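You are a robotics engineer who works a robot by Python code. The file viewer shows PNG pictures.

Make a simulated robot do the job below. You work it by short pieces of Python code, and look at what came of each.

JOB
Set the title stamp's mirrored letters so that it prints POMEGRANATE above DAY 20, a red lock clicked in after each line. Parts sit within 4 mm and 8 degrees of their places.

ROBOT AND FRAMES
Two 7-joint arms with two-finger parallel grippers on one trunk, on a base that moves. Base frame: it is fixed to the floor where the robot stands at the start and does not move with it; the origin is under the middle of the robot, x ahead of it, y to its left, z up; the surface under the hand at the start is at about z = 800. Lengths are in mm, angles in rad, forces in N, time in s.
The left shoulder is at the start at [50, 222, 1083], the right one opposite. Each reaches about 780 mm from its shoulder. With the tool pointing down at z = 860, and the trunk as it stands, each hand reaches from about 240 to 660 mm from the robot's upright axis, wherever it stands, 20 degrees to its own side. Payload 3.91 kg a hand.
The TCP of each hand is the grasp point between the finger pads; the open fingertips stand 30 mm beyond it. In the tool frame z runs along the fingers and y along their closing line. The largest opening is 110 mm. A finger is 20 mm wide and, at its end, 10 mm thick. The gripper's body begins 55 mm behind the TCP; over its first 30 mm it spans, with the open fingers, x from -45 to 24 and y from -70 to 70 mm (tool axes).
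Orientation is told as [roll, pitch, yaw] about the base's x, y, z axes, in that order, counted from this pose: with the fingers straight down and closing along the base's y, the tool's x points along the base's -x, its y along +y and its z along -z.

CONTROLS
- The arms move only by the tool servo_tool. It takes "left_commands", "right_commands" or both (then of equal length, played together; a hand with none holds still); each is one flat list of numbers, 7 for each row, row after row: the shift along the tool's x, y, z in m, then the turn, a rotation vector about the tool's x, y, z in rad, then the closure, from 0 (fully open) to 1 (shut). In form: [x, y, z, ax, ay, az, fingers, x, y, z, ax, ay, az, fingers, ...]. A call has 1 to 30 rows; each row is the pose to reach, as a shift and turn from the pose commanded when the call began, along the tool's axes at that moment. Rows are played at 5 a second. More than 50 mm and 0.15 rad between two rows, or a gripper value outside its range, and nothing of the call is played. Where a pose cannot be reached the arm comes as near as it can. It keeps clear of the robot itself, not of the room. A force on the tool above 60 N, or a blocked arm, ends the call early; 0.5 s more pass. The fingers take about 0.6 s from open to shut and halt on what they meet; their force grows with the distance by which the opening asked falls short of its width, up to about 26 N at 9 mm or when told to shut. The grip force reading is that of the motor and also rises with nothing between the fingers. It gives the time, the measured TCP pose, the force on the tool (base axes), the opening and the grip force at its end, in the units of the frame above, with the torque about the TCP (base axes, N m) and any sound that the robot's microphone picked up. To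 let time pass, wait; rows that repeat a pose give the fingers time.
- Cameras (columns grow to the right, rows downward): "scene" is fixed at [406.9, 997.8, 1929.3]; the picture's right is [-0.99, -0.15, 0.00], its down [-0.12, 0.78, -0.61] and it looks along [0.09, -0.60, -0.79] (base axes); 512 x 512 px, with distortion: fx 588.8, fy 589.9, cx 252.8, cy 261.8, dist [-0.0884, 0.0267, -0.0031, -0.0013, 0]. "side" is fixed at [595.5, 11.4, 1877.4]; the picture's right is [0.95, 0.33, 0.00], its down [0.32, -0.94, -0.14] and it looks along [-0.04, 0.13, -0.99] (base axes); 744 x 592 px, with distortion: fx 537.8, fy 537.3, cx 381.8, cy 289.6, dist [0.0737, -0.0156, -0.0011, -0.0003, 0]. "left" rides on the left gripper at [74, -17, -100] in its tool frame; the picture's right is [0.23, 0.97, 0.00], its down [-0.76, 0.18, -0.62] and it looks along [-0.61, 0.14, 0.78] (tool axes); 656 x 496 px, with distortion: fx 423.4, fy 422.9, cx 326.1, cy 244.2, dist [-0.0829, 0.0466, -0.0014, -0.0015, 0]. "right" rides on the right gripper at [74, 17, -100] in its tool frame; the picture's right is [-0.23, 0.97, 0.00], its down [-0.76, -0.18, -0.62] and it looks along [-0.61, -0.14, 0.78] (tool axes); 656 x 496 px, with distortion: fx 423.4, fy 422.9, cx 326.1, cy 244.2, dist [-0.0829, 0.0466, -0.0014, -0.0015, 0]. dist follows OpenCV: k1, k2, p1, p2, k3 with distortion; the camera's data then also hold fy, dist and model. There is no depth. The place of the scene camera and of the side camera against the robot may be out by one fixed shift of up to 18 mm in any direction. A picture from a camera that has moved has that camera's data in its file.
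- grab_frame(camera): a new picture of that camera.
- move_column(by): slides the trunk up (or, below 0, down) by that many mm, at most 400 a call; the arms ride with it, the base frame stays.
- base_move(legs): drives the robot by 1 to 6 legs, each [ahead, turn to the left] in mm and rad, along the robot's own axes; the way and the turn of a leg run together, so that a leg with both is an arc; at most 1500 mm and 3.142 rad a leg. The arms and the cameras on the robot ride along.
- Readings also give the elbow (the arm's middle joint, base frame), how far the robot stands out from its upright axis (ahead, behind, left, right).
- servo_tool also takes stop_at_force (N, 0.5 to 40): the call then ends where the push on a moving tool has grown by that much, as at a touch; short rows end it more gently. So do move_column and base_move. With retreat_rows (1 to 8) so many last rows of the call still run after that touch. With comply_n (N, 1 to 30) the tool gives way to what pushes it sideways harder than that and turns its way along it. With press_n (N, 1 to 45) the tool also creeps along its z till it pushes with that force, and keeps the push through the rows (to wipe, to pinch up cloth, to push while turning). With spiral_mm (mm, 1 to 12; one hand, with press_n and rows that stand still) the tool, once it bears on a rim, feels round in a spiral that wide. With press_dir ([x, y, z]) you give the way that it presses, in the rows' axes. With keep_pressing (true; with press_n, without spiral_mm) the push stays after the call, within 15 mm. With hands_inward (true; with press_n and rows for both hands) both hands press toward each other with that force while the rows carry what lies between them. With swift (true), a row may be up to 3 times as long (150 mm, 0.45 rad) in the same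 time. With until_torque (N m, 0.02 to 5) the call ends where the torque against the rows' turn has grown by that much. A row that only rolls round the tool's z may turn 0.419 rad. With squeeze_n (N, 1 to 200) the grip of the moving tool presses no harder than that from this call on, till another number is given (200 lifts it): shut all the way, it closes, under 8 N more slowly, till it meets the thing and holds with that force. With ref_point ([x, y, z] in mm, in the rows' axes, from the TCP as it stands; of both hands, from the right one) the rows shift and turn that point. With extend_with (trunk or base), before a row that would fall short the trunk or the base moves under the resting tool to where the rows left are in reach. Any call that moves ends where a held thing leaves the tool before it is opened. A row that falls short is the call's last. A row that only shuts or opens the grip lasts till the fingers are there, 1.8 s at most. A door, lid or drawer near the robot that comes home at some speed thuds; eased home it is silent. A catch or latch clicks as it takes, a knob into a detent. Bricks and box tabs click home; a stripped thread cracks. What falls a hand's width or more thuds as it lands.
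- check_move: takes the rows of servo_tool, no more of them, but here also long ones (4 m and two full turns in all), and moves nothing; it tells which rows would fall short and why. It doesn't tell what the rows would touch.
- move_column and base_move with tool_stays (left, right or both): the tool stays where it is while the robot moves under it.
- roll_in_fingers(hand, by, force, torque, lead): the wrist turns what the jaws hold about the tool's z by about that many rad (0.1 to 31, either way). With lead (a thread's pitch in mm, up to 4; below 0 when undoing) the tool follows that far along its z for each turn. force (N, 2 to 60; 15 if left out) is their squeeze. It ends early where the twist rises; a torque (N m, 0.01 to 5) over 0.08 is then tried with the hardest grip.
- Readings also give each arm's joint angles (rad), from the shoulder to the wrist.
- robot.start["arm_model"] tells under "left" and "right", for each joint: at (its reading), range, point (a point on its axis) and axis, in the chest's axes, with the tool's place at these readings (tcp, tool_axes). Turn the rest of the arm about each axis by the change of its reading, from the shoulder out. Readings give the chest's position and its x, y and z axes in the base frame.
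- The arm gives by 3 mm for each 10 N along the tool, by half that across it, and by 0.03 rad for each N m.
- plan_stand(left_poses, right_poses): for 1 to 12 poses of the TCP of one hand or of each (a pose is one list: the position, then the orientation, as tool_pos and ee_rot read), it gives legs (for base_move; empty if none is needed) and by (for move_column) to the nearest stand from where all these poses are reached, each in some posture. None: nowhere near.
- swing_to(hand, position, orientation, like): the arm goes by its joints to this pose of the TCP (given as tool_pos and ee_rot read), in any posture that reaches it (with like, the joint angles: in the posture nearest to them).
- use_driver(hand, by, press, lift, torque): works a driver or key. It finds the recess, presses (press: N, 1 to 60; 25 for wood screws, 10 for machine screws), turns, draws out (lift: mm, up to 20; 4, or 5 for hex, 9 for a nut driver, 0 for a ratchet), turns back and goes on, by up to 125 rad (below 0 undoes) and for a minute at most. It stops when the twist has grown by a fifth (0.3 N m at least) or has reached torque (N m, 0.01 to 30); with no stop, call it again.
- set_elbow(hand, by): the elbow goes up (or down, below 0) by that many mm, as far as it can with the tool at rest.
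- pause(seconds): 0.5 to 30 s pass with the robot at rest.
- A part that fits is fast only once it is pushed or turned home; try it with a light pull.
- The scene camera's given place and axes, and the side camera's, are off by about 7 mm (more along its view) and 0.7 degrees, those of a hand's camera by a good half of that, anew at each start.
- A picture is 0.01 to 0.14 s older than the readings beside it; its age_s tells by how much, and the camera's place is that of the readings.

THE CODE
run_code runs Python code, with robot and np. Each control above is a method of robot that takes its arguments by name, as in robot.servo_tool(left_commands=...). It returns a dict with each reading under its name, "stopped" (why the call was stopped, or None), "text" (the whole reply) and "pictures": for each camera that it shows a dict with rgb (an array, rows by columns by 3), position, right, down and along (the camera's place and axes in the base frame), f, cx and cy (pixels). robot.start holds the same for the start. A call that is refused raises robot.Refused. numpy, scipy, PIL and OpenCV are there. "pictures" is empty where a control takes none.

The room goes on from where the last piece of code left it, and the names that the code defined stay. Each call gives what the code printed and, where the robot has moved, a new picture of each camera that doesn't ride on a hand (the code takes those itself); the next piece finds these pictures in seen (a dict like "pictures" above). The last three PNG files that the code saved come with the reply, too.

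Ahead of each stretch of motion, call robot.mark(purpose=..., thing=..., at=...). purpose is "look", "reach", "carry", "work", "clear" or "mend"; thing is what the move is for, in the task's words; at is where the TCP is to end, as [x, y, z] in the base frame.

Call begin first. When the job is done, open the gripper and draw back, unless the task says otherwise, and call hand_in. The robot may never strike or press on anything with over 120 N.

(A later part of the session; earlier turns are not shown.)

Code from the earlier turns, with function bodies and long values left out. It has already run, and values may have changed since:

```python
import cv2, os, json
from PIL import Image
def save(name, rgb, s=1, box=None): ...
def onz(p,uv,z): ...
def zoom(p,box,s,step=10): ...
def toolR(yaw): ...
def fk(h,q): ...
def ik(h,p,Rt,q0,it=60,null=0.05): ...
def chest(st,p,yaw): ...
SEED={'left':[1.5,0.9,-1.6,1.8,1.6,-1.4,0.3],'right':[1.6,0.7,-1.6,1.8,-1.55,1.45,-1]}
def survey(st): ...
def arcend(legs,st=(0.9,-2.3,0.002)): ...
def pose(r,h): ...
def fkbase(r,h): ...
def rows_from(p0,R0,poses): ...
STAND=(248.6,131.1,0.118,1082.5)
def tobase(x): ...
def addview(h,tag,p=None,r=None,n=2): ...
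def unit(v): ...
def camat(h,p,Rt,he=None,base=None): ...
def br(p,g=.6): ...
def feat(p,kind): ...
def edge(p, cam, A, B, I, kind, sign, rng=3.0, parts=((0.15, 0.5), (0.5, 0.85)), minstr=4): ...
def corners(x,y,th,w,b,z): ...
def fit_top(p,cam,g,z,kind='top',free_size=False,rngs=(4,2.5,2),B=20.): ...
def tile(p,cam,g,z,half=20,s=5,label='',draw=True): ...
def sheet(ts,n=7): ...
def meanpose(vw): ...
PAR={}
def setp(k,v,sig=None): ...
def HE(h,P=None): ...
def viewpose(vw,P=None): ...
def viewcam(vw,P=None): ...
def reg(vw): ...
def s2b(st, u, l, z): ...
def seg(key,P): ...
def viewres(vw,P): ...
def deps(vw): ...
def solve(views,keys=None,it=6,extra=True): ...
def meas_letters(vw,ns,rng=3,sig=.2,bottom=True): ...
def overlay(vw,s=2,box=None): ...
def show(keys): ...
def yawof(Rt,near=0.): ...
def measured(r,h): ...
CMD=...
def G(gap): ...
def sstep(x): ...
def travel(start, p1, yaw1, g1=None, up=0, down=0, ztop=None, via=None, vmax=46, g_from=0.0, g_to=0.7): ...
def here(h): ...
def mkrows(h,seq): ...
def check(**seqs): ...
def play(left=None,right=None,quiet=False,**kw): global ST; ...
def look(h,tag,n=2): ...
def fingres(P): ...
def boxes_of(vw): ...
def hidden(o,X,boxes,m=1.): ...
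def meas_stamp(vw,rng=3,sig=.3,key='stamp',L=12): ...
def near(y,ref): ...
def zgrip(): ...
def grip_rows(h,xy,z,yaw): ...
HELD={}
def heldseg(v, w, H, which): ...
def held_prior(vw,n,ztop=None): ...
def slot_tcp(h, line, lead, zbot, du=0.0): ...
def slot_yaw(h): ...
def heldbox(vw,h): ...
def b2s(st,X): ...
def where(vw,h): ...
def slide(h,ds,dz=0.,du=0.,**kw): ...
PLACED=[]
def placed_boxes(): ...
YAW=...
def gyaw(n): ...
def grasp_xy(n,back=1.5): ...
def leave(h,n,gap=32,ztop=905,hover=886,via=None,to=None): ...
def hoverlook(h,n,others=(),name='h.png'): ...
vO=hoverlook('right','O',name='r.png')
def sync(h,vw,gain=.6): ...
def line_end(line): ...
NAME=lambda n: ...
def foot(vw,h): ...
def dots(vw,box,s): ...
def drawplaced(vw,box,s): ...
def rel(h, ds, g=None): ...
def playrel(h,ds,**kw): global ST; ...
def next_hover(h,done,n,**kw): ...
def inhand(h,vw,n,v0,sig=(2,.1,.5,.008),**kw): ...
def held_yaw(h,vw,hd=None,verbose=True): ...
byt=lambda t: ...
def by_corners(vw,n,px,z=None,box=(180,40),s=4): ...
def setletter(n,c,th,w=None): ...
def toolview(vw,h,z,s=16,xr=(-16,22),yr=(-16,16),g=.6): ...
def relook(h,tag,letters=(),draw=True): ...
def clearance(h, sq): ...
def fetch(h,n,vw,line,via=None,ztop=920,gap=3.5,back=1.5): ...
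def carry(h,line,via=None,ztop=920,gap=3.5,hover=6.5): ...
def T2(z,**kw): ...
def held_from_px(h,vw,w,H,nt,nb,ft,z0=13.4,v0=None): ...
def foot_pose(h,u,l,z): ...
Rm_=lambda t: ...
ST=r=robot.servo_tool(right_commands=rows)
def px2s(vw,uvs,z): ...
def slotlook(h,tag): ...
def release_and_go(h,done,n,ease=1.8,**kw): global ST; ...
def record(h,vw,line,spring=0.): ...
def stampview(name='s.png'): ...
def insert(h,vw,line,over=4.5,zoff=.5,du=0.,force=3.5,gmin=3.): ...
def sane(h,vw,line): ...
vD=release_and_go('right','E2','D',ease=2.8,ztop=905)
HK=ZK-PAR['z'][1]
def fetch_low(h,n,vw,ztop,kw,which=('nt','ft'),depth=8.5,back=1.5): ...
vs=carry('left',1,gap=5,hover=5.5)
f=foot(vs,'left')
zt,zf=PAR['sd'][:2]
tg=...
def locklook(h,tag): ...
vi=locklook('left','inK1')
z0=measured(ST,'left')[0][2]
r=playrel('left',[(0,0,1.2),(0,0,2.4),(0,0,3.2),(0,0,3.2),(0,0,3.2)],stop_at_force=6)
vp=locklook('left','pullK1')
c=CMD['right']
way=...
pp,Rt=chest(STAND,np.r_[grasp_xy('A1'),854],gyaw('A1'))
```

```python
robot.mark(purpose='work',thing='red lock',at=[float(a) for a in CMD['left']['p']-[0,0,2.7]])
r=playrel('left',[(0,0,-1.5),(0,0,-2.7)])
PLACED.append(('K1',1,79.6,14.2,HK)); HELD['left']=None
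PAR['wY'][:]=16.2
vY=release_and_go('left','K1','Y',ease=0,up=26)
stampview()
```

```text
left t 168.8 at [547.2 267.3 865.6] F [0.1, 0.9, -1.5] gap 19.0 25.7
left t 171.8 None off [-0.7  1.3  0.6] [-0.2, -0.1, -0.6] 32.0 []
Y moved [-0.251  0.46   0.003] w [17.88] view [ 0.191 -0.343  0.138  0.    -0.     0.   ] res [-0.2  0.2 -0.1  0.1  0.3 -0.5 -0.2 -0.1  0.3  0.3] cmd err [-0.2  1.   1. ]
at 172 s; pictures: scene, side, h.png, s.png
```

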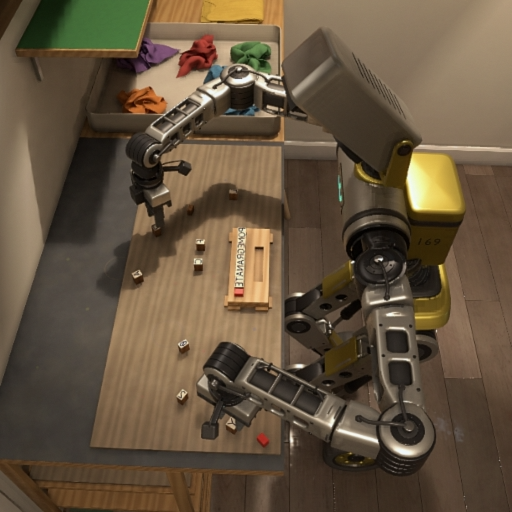

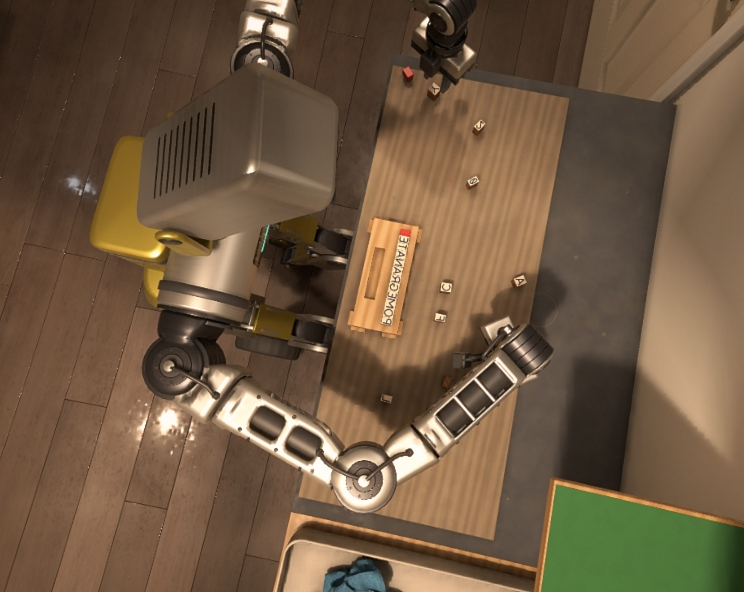

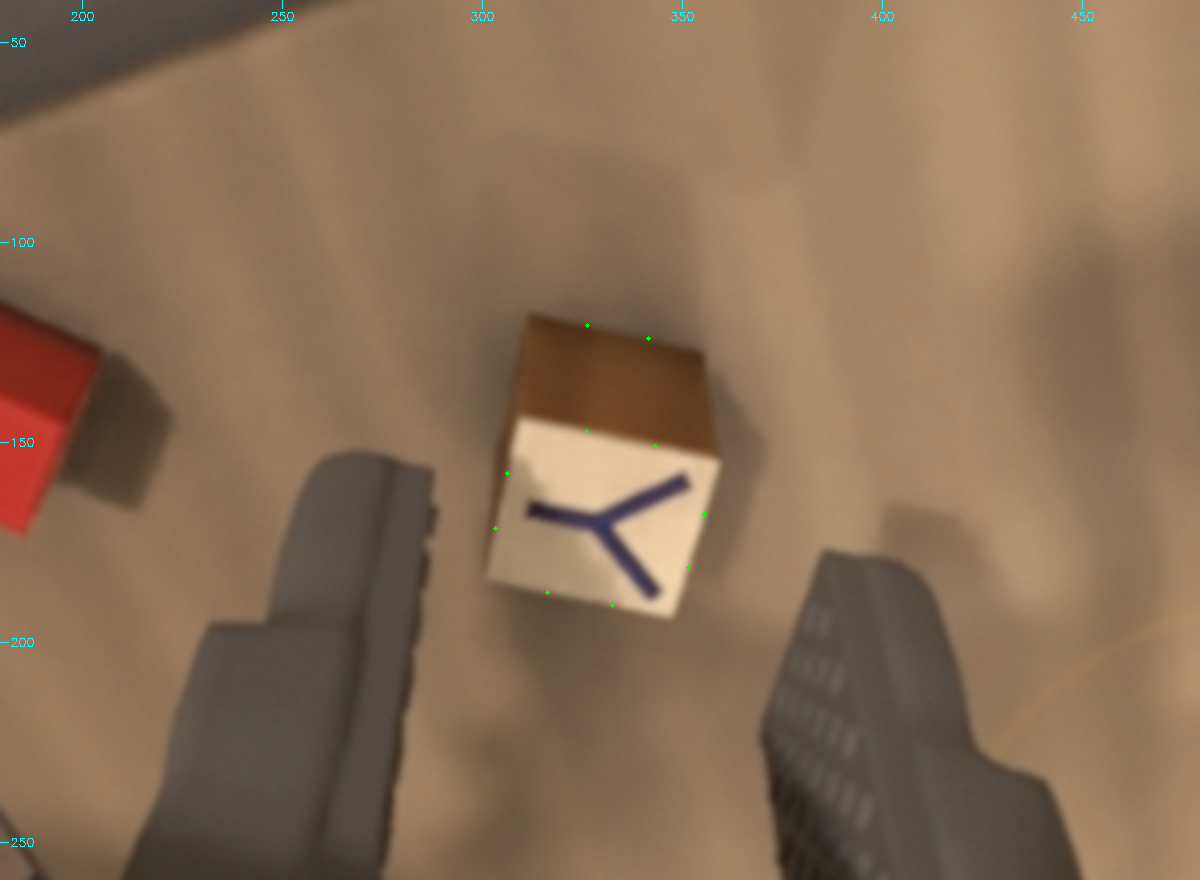

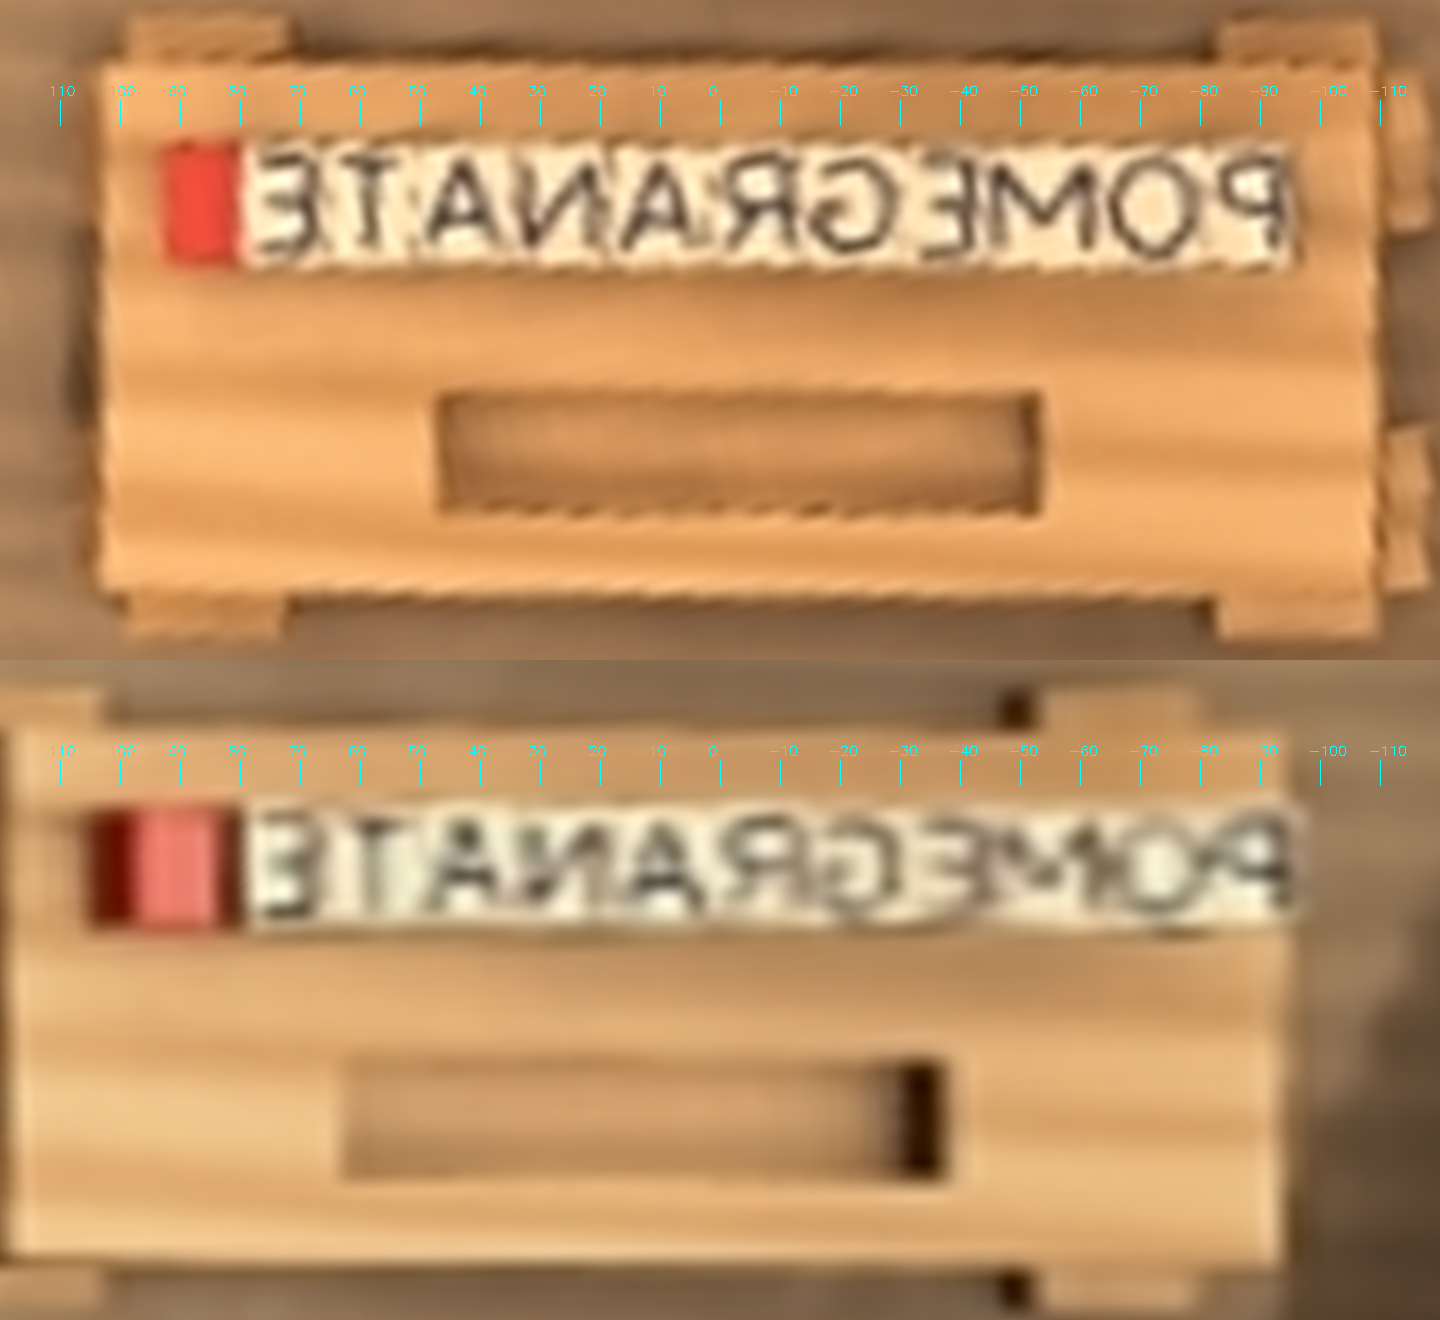

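```python
vs=fetch('right','D',vD,2,gap=4.5,ztop=918)
os.replace('a.png','hover.png'); Image.open('hover.png').save('hover2.png')
if sane('right',vs,2): vi=insert('right',vs,2,zoff=.3,force=3.5,over=3)
```

```text
right t 173.3 at [779.3 100.3 853.8] off [ 0.2  0.2 -0.4] [ 0.    -0.005 -0.003] F [0.1, 0.0, -0.2] gap 18.9 25.4 q [ 1.55  0.37 -1.66  1.3  -1.57  1.47 -2.84]
["right joints allow a turn about the tool's z of: [5.76, 0.0]"]
in hand D [-3.2820e+00  1.0300e-01  1.3545e+01  1.0000e-03] prior [-3.19  0.1  13.48  0.  ] [('nt', 0.1), ('nt', 0.1), ('ft', 0.8), ('ft', 0.8), ('s+', -0.1)]
finger set back by 1.19
clearance 19.1 down 18
right t 177.5 at [522.5 136.8 882.7] off [ 0.2  0.6 -1.3] [-0.002  0.001 -0.003] F [-0.3, -0.1, 0.3] gap 18.9 26.0 q [ 1.7   0.35 -1.7   2.22 -1.52  1.43  0.27]
["right joints allow a turn about the tool's z of: [2.793, -3.142]"]
view corr [ 0.045  0.006 -0.31  -0.    -0.     0.   ] stamp [5.38421e+02 1.74396e+02 1.32000e-01] n 28 ends 0 med 0.23
in hand D [-3.2570e+00  1.0000e-01  1.3545e+01  1.0000e-03] prior [-3.28  0.1  13.55  0.  ] [('nt', 0.0), ('nt', -0.0)]
leading foot edge in stamp coords [-20.64 -46.37 842.24] tool turn error [-0.003   0.0014 -0.0011]
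sane True
right t 180.7 at [523.  131.7 868.5] F [-0.7, 1.3, -0.8] gap 18.9 26.1
["stopped in row 12 (right hand): the force on the tool changed by as much as was asked; the commanded pose now lies on the row's line, as far along as the tool got"]
view corr [-0.002 -0.    -0.091 -0.    -0.     0.   ] stamp [5.38423e+02 1.74396e+02 1.32000e-01] n 23 ends 0 med 0.18
in hand D [-3.2580e+00  1.0000e-01  1.3545e+01  1.0000e-03] prior [-3.28  0.1  13.55  0.  ] [('nt', 0.1), ('nt', -0.1)]
leading foot edge in stamp coords [-20.74 -51.2  828.17] tool turn error [-0.0014 -0.006  -0.0004]
wanted -21.0 -51.15 827.52
at 181 s; pictures: scene, side, hover.png, hover2.png, a.png
```

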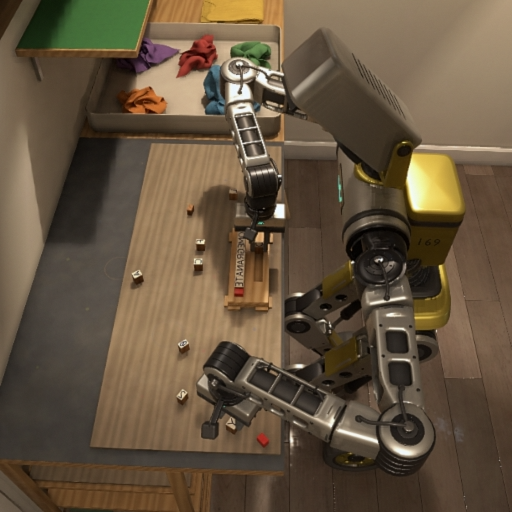

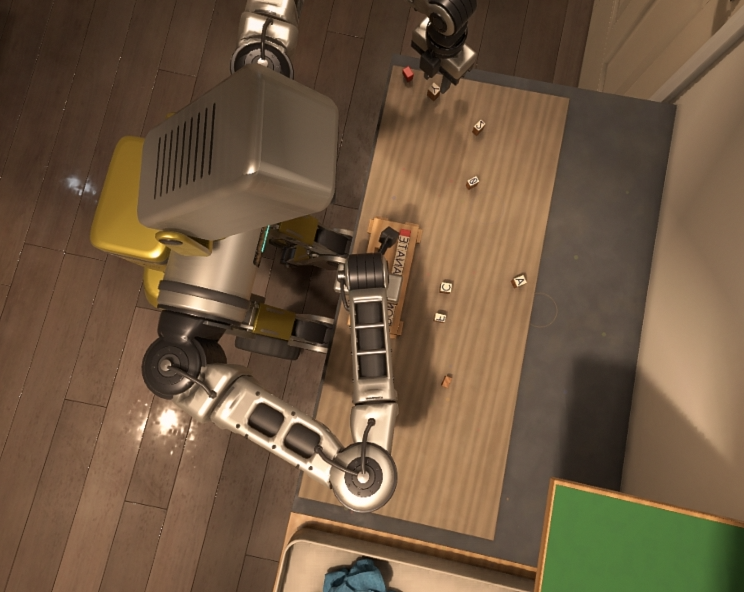

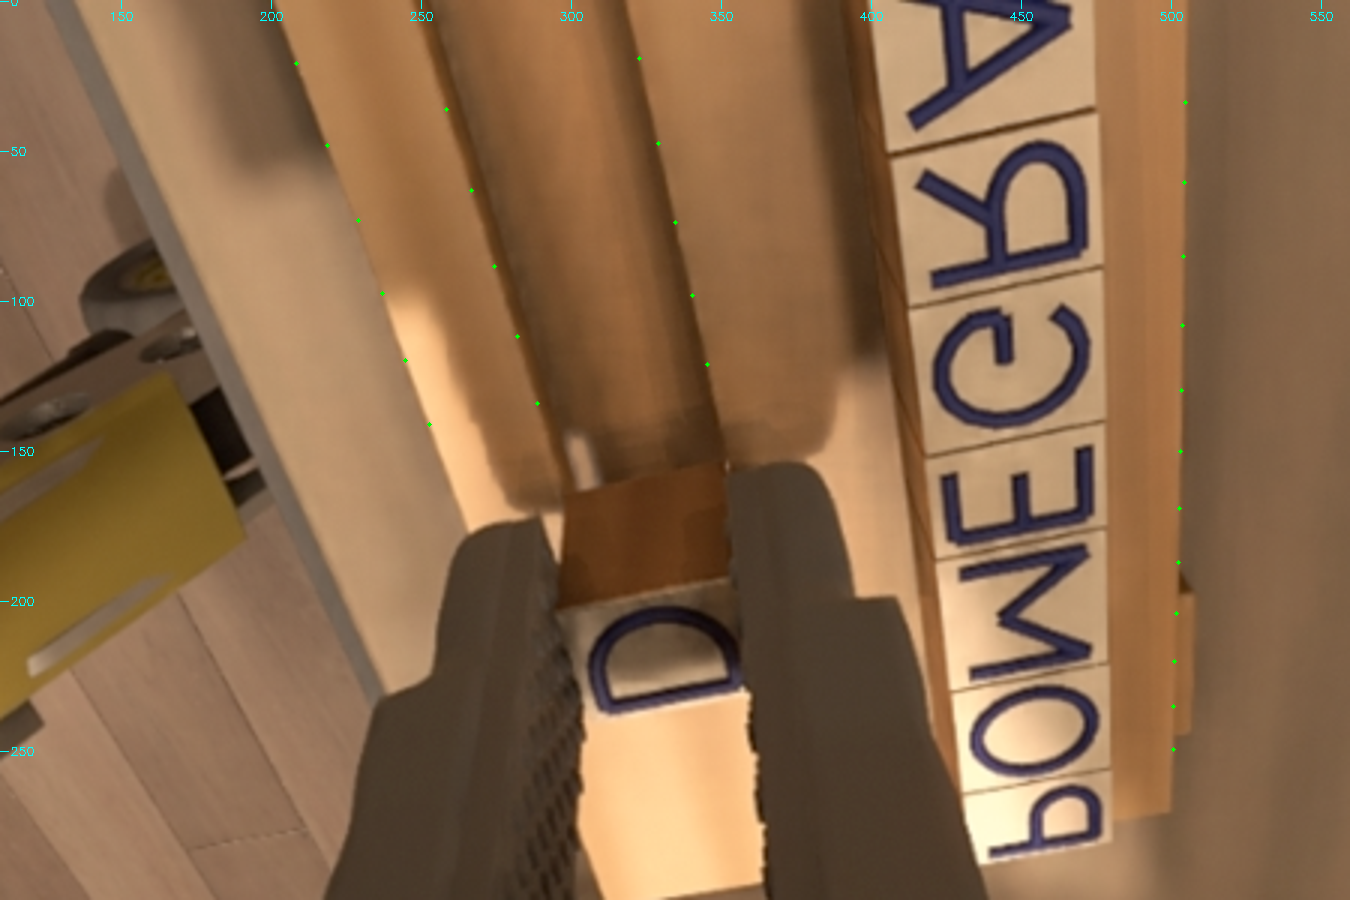

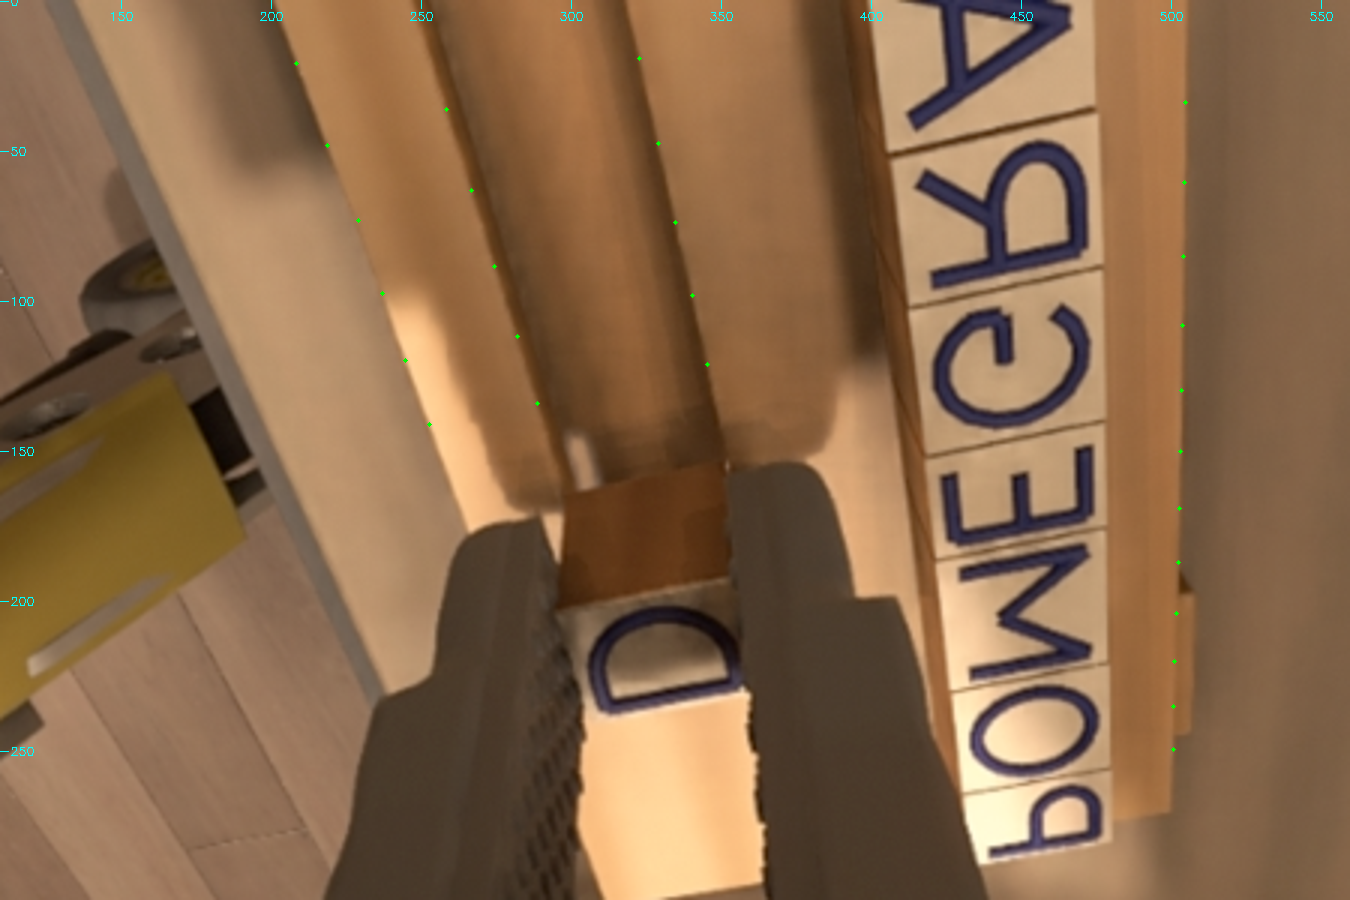

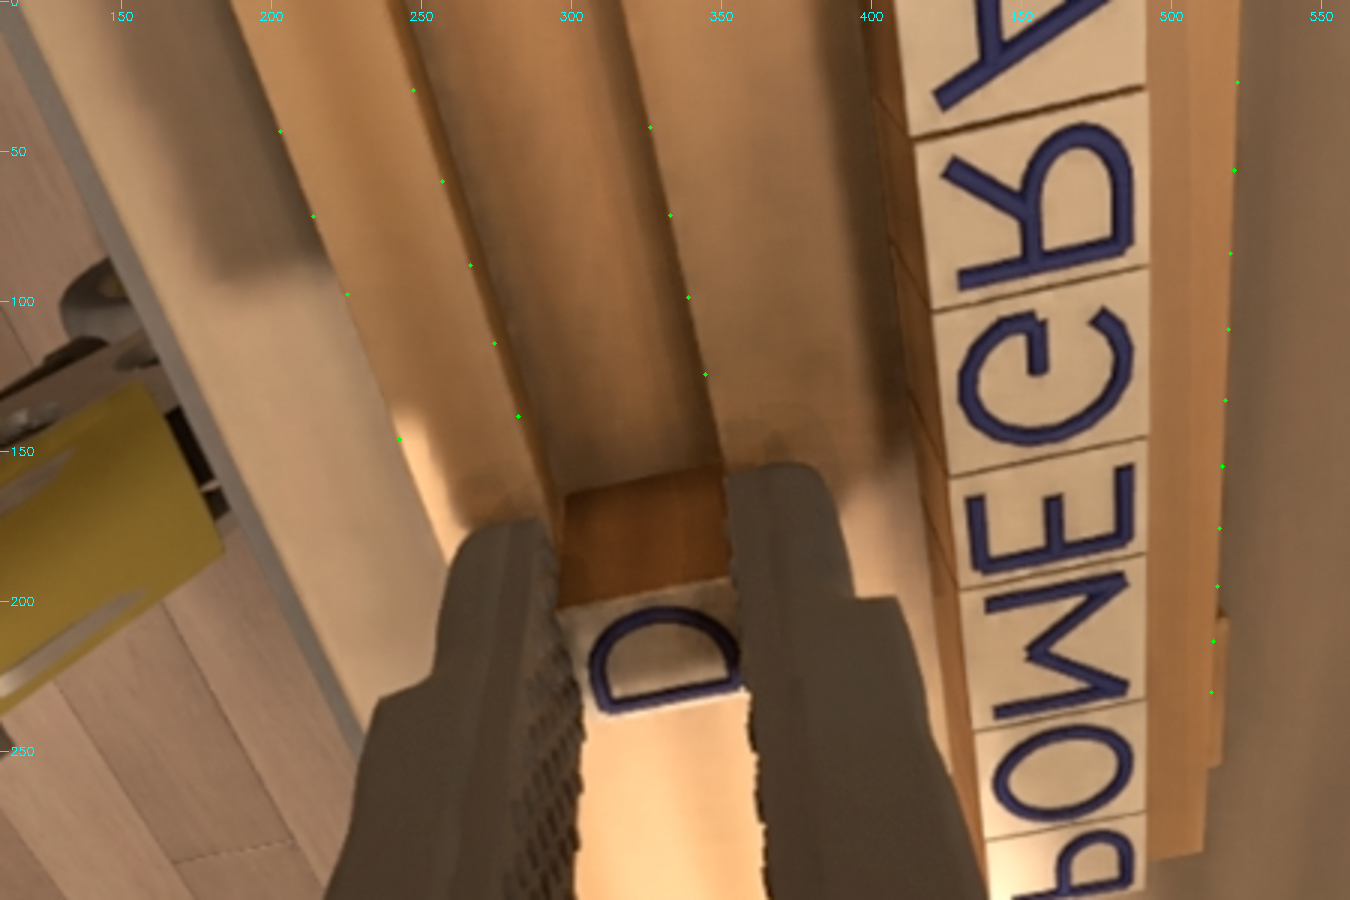

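```python
record('right',vi,2,spring=.3)
vA=release_and_go('right','D','A1',ease=0,up=26,ztop=912)
```

```text
('D', 2, -50.896324776989196, 15.220196962375653, 26.63110199063692)
right t 183.6 None off [ 0.6 -1.7  1.1] [-0.5, 0.4, -0.5] 32.3 []
A1 moved [ 0.043 -0.04   0.003] w [16.17] view [-0.278  0.233 -0.132  0.     0.    -0.   ] res [-0.1  0.5 -0.3 -0.3  0.5 -0.3 -0.4  0.3  0.2] cmd err [ 0.2 -1.4  0.9]
at 184 s; pictures: scene, side, h.png
```

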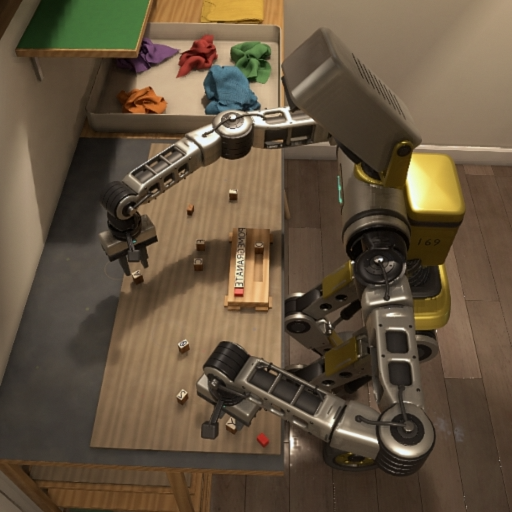

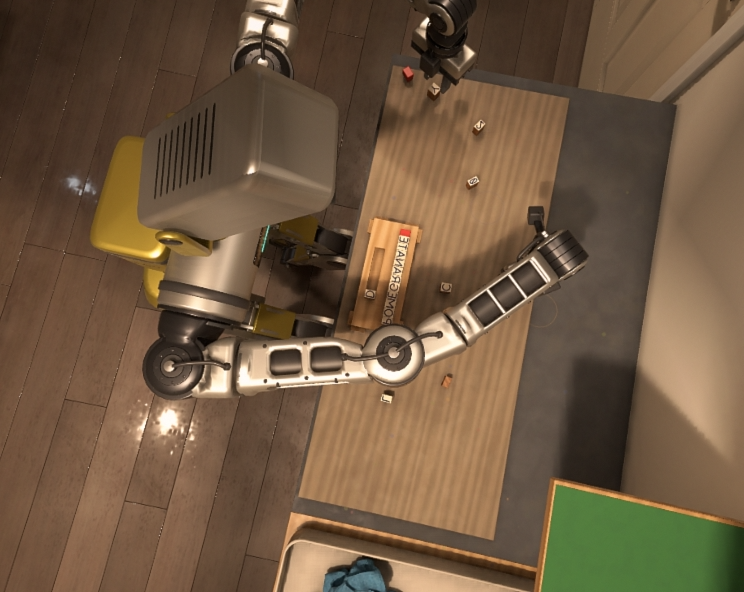

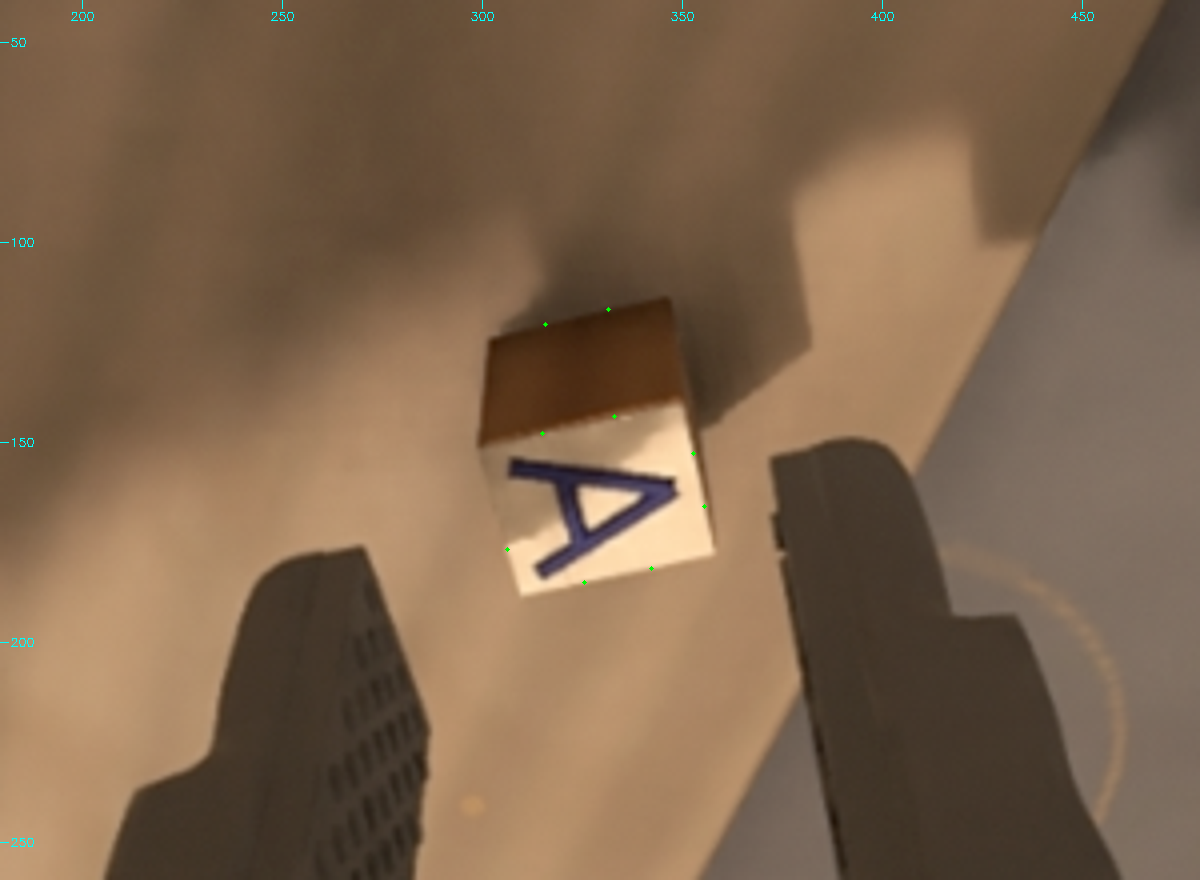

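```python
vs=fetch('right','A1',vA,2,gap=6,ztop=920)
if sane('right',vs,2): vi=insert('right',vs,2,zoff=.3,force=3.5,over=3.5)
px=[(997,604),(996,438),(1113,422),(1110,593)]
for z in (832,834,836): by_corners(vO,'S',px,z=z)
print(onz(viewcam(vO),np.array([(962,359),(1069,343),(964,518)])/4+(180,40)-.375,PAR['z'][1]).round(2))
print(onz(viewcam(vO),np.array([px[1],px[2],px[0]])/4+(180,40)-.375,834).round(2))
```

```text
right t 184.9 at [784.2 251.4 854.2] off [-0.5 -0.3  0. ] [-0.005 -0.004 -0.002] F [-0.2, 0.6, 0.3] gap 18.9 25.5 q [ 1.54 -0.22 -1.68  0.61 -1.51  1.49 -1.34]
["right joints allow a turn about the tool's z of: [4.363, -1.571]"]
in hand A1 [-3.506e+00  7.700e-02  1.351e+01 -2.000e-03] prior [-3.09  0.1  13.71  0.  ] [('nt', -0.3), ('nt', 0.1), ('nb', 0.3), ('nb', 0.1), ('ft', -0.4), ('ft', -0.4), ('s-', -1.5), ('s+', -0.3)]
finger set back by 1.89
clearance 21.1 down 18
right t 187.7 at [519.4 153.5 883.5] off [-0.5 -0.2 -0.5] [-0.001 -0.004 -0.002] F [-1.1, -0.3, 0.4] gap 18.9 25.8 q [ 1.71  0.28 -1.7   2.18 -1.52  1.43  0.3 ]
["right joints allow a turn about the tool's z of: [2.618, -3.142]"]
view corr [-0.077 -0.01  -0.736 -0.     0.    -0.   ] stamp [5.38472e+02 1.74403e+02 1.32000e-01] n 27 ends 0 med 0.12
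in hand A1 [-3.324e+00  1.000e-01  1.351e+01 -2.000e-03] prior [-3.51  0.1  13.51 -0.  ] [('nt', 0.2), ('nt', -0.2)]
leading foot edge in stamp coords [-21.95 -29.34 842.93] tool turn error [-0.001  -0.0027 -0.0015]
sane True
right t 189.3 at [520.2 153.  875.9] F [-1.8, -1.3, -0.8] gap 18.9 26.2
["stopped in row 5 (right hand): the force on the tool changed by as much as was asked; the commanded pose now lies on the row's line, as far along as the tool got"]
view corr [-0.127 -0.017 -0.052  0.     0.    -0.   ] stamp [5.38553e+02 1.74414e+02 1.32000e-01] n 27 ends 0 med 0.15
in hand A1 [-3.346e+00  1.000e-01  1.351e+01 -2.000e-03] prior [-3.51  0.1  13.51 -0.  ] [('nt', 0.2), ('nt', -0.2)]
leading foot edge in stamp coords [-20.63 -30.88 836.07] tool turn error [-0.0035  0.0007 -0.0017]
wanted -21.0 -35.68 827.52
S [715.61  19.08 832.  ] th 85.4 B 19.48 w 11.71 angle of w -5.9
S [715.26  20.27 834.  ] th 85.4 B 19.23 w 11.56 angle of w -5.9
S [714.91  21.45 836.  ] th 85.4 B 18.97 w 11.41 angle of w -5.9
[[710.59  29.85 813.94]
 [721.98  29.04 813.94]
 [708.7   10.64 813.94]]
[[710.38  30.31 834.  ]
 [721.71  29.38 834.  ]
 [708.65  11.4  834.  ]]
at 189 s; pictures: scene, side, a.png
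```

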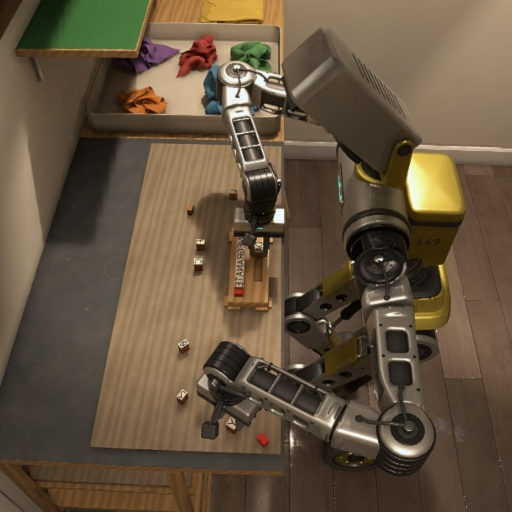

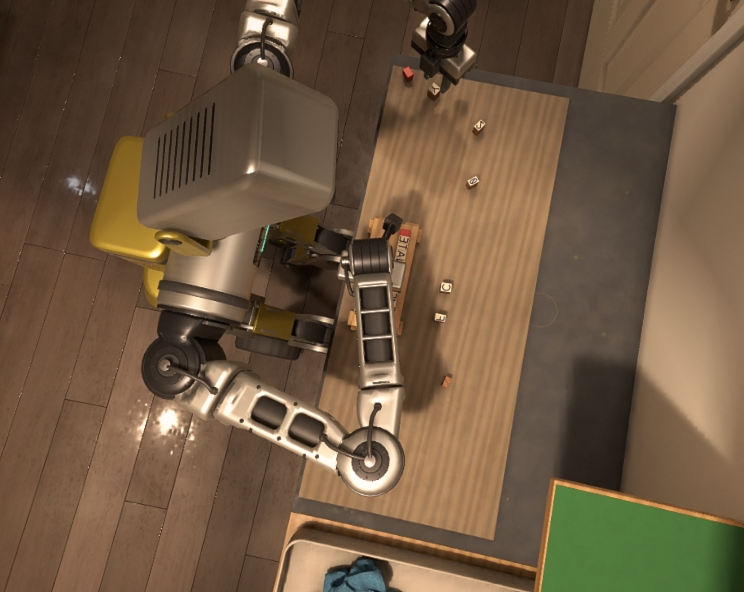

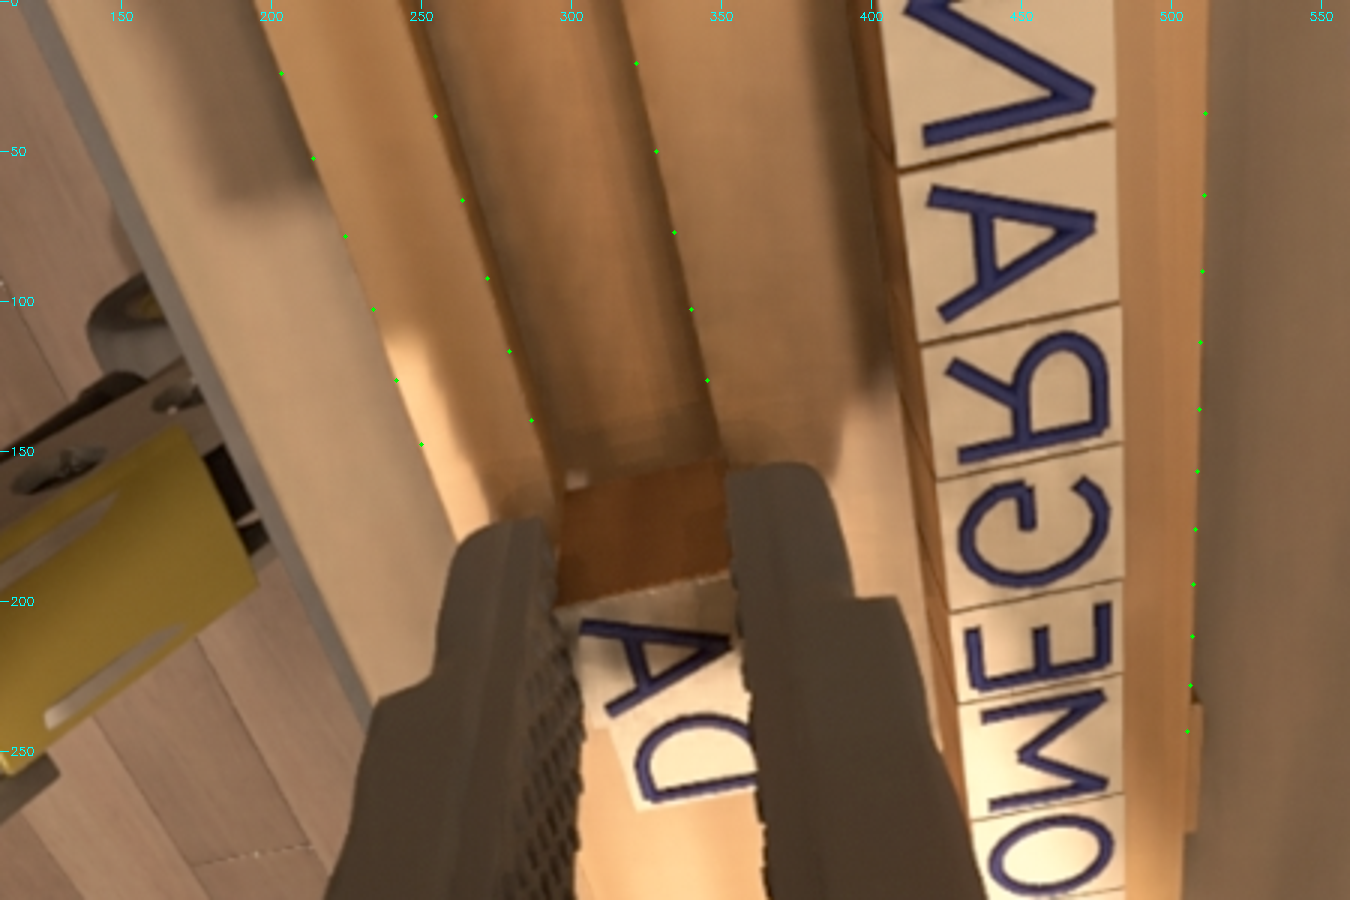

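```python
vi=insert('right',vi,2,zoff=.3,force=4.5,over=3.5,du=-.15)
```

```text
right t 191.9 at [520.8 148.2 867.9] F [-0.2, 2.2, -0.3] gap 18.9 25.8
["stopped in row 10 (right hand): the force on the tool changed by as much as was asked; the commanded pose now lies on the row's line, as far along as the tool got"]
view corr [ 0.289  0.039  0.212  0.    -0.    -0.   ] stamp [5.38368e+02 1.74389e+02 1.32000e-01] n 24 ends 0 med 0.13
in hand A1 [-3.363e+00  1.000e-01  1.351e+01 -2.000e-03] prior [-3.51  0.1  13.51 -0.  ] [('nt', 0.2), ('nt', -0.2)]
leading foot edge in stamp coords [-20.69 -35.77 828.04] tool turn error [ 0.0004 -0.0017 -0.0004]
wanted -21.15 -35.68 827.52
at 192 s; pictures: scene, side, a.png
```

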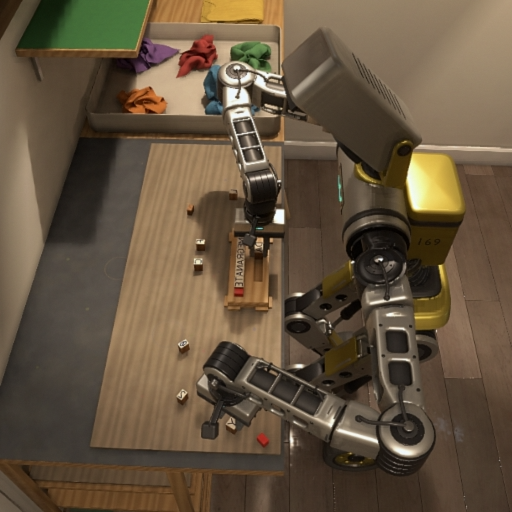

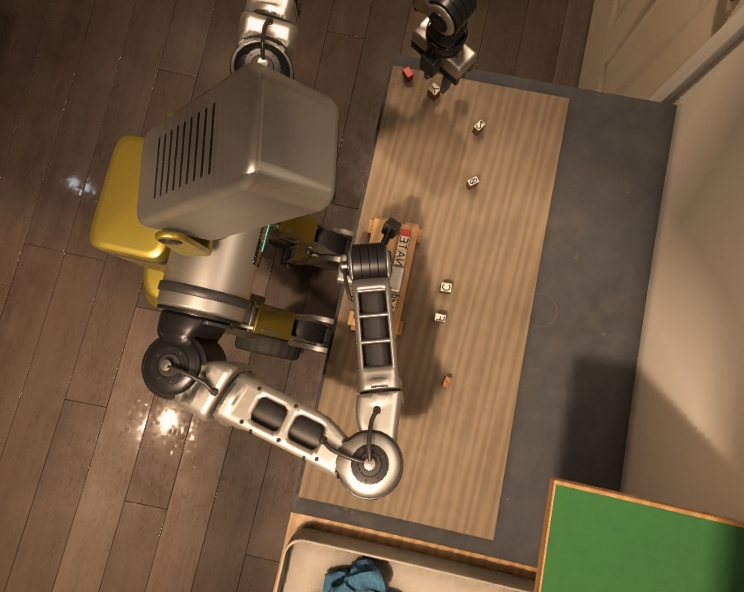

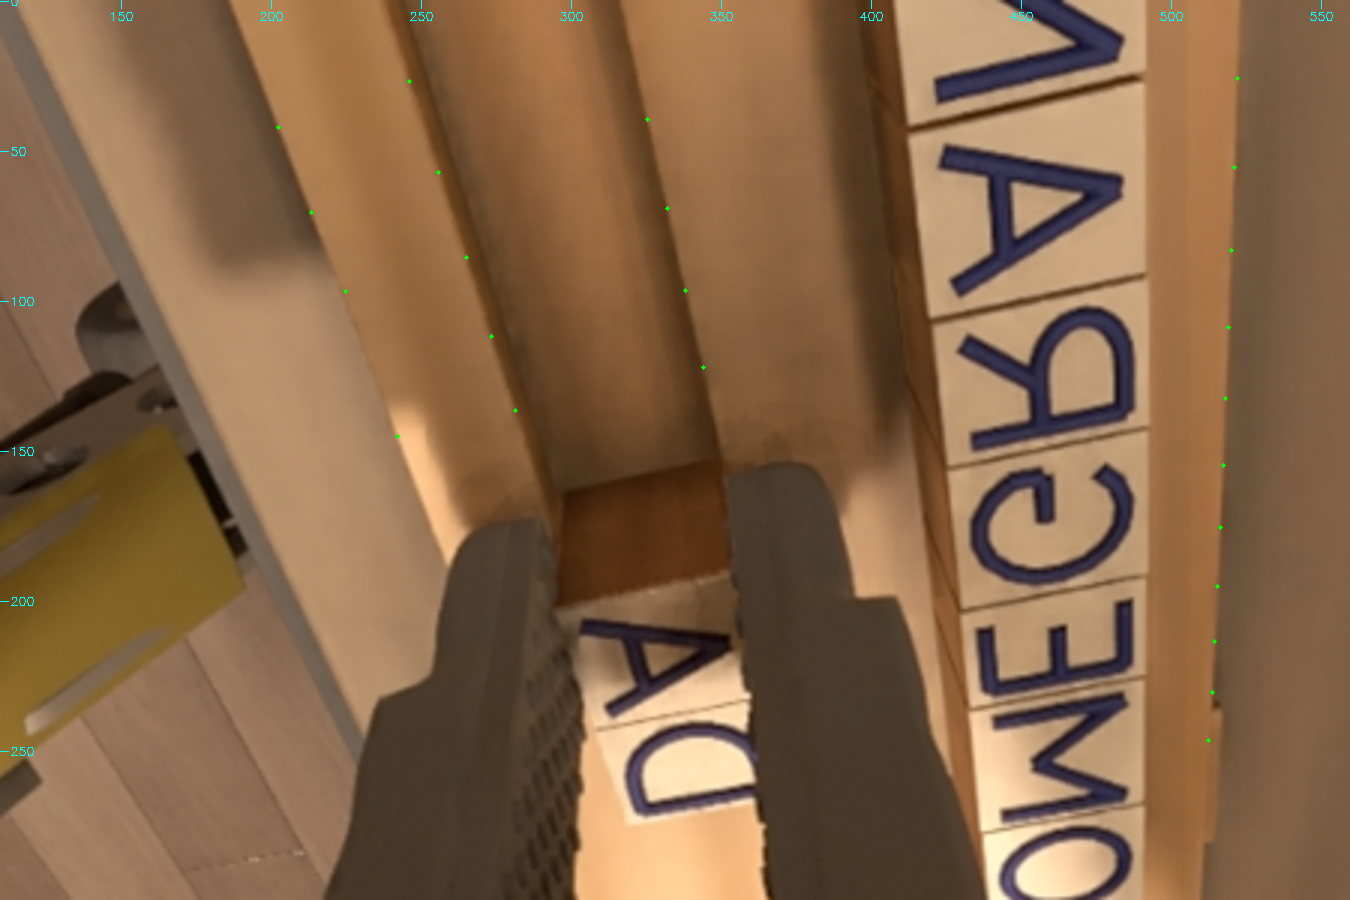

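```python
record('right',vi,2,spring=.7)
ZS=833.2
c,th,w=by_corners(vO,'S',px,z=ZS); setletter('S',c,th,11.6); YAW['S']=-5
vS=release_and_go('right','A1','S',ease=.6,up=26,ztop=912,hover=881)
save('h.png',zoom(br(vS['p'],.8),(240,70,420,220),7))
vs=fetch('left','Y',vY,2,gap=5.5,ztop=915)
if sane('left',vs,2): vi=insert('left',vs,2,zoff=.6,force=4.5,over=4)
```

```text
('A1', 2, -35.072604235902084, 16.171994282869093, 26.63110199063692)
S [715.4   19.79 833.2 ] th 85.4 B 19.33 w 11.62 angle of w -5.9
right t 195.7 None off [-0.7 -1.6  0.7] [-0.7, -0.4, -0.2] 31.2 []
left t 197.1 at [508.4 566.6 854. ] off [ 1.3 -0.8 -0.2] [-0.003  0.004 -0.002] F [0.2, -0.6, -0.7] gap 19.1 26.1 q [ 1.26  1.64 -1.39  2.13  1.52 -1.45 -1.62]
["left joints allow a turn about the tool's z of: [1.396, -4.538]"]
in hand Y [-1.8140e+00 -1.0200e-01  1.2913e+01 -5.0000e-03] prior [-2.08 -0.15 13.11  0.  ] [('nt', -0.2), ('nt', -0.1), ('nb', 0.2), ('nb', 0.4), ('ft', -0.4), ('ft', -0.5), ('s-', 0.1), ('s+', -1.7)]
finger set back by 1.06
clearance 99 down 18
left t 200.2 at [518.2 167.4 883.7] off [ 0.2 -1.8  0.3] [0.002 0.001 0.   ] F [0.2, -0.1, 0.0] gap 19.1 26.0 q [ 1.44  0.27 -1.47  2.16  1.5  -1.7   0.32]
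["left joints allow a turn about the tool's z of: [3.316, -2.618]"]
view corr [ 0.161  0.007  0.093  0.     0.    -0.   ] stamp [5.38265e+02 1.74384e+02 1.32000e-01] n 24 ends 1 med 0.18
in hand Y [-1.6380e+00 -1.5000e-01  1.2913e+01 -5.0000e-03] prior [-1.81 -0.15 12.91 -0.  ] [('nt', 0.1), ('nt', -0.1)]
leading foot edge in stamp coords [-20.63 -15.01 844.08] tool turn error [ 0.0027  0.0013 -0.0004]
sane True
left t 203.7 at [518.8 162.3 867.5] F [0.1, 2.3, 0.0] gap 19.1 25.6
["stopped in row 14 (left hand): the force on the tool changed by as much as was asked; the commanded pose now lies on the row's line, as far along as the tool got"]
view corr [-0.117 -0.016 -0.265  0.     0.    -0.   ] stamp [5.38339e+02 1.74394e+02 1.33000e-01] n 20 ends 0 med 0.2
in hand Y [-1.6730e+00 -1.5000e-01  1.2913e+01 -5.0000e-03] prior [-1.81 -0.15 12.91 -0.  ] [('nt', -0.1), ('nt', 0.0)]
leading foot edge in stamp coords [-21.18 -20.05 827.68] tool turn error [ 0.0041  0.0008 -0.0026]
wanted -21.0 -18.9 827.52
at 204 s; pictures: scene, side, h.png, a.png
```

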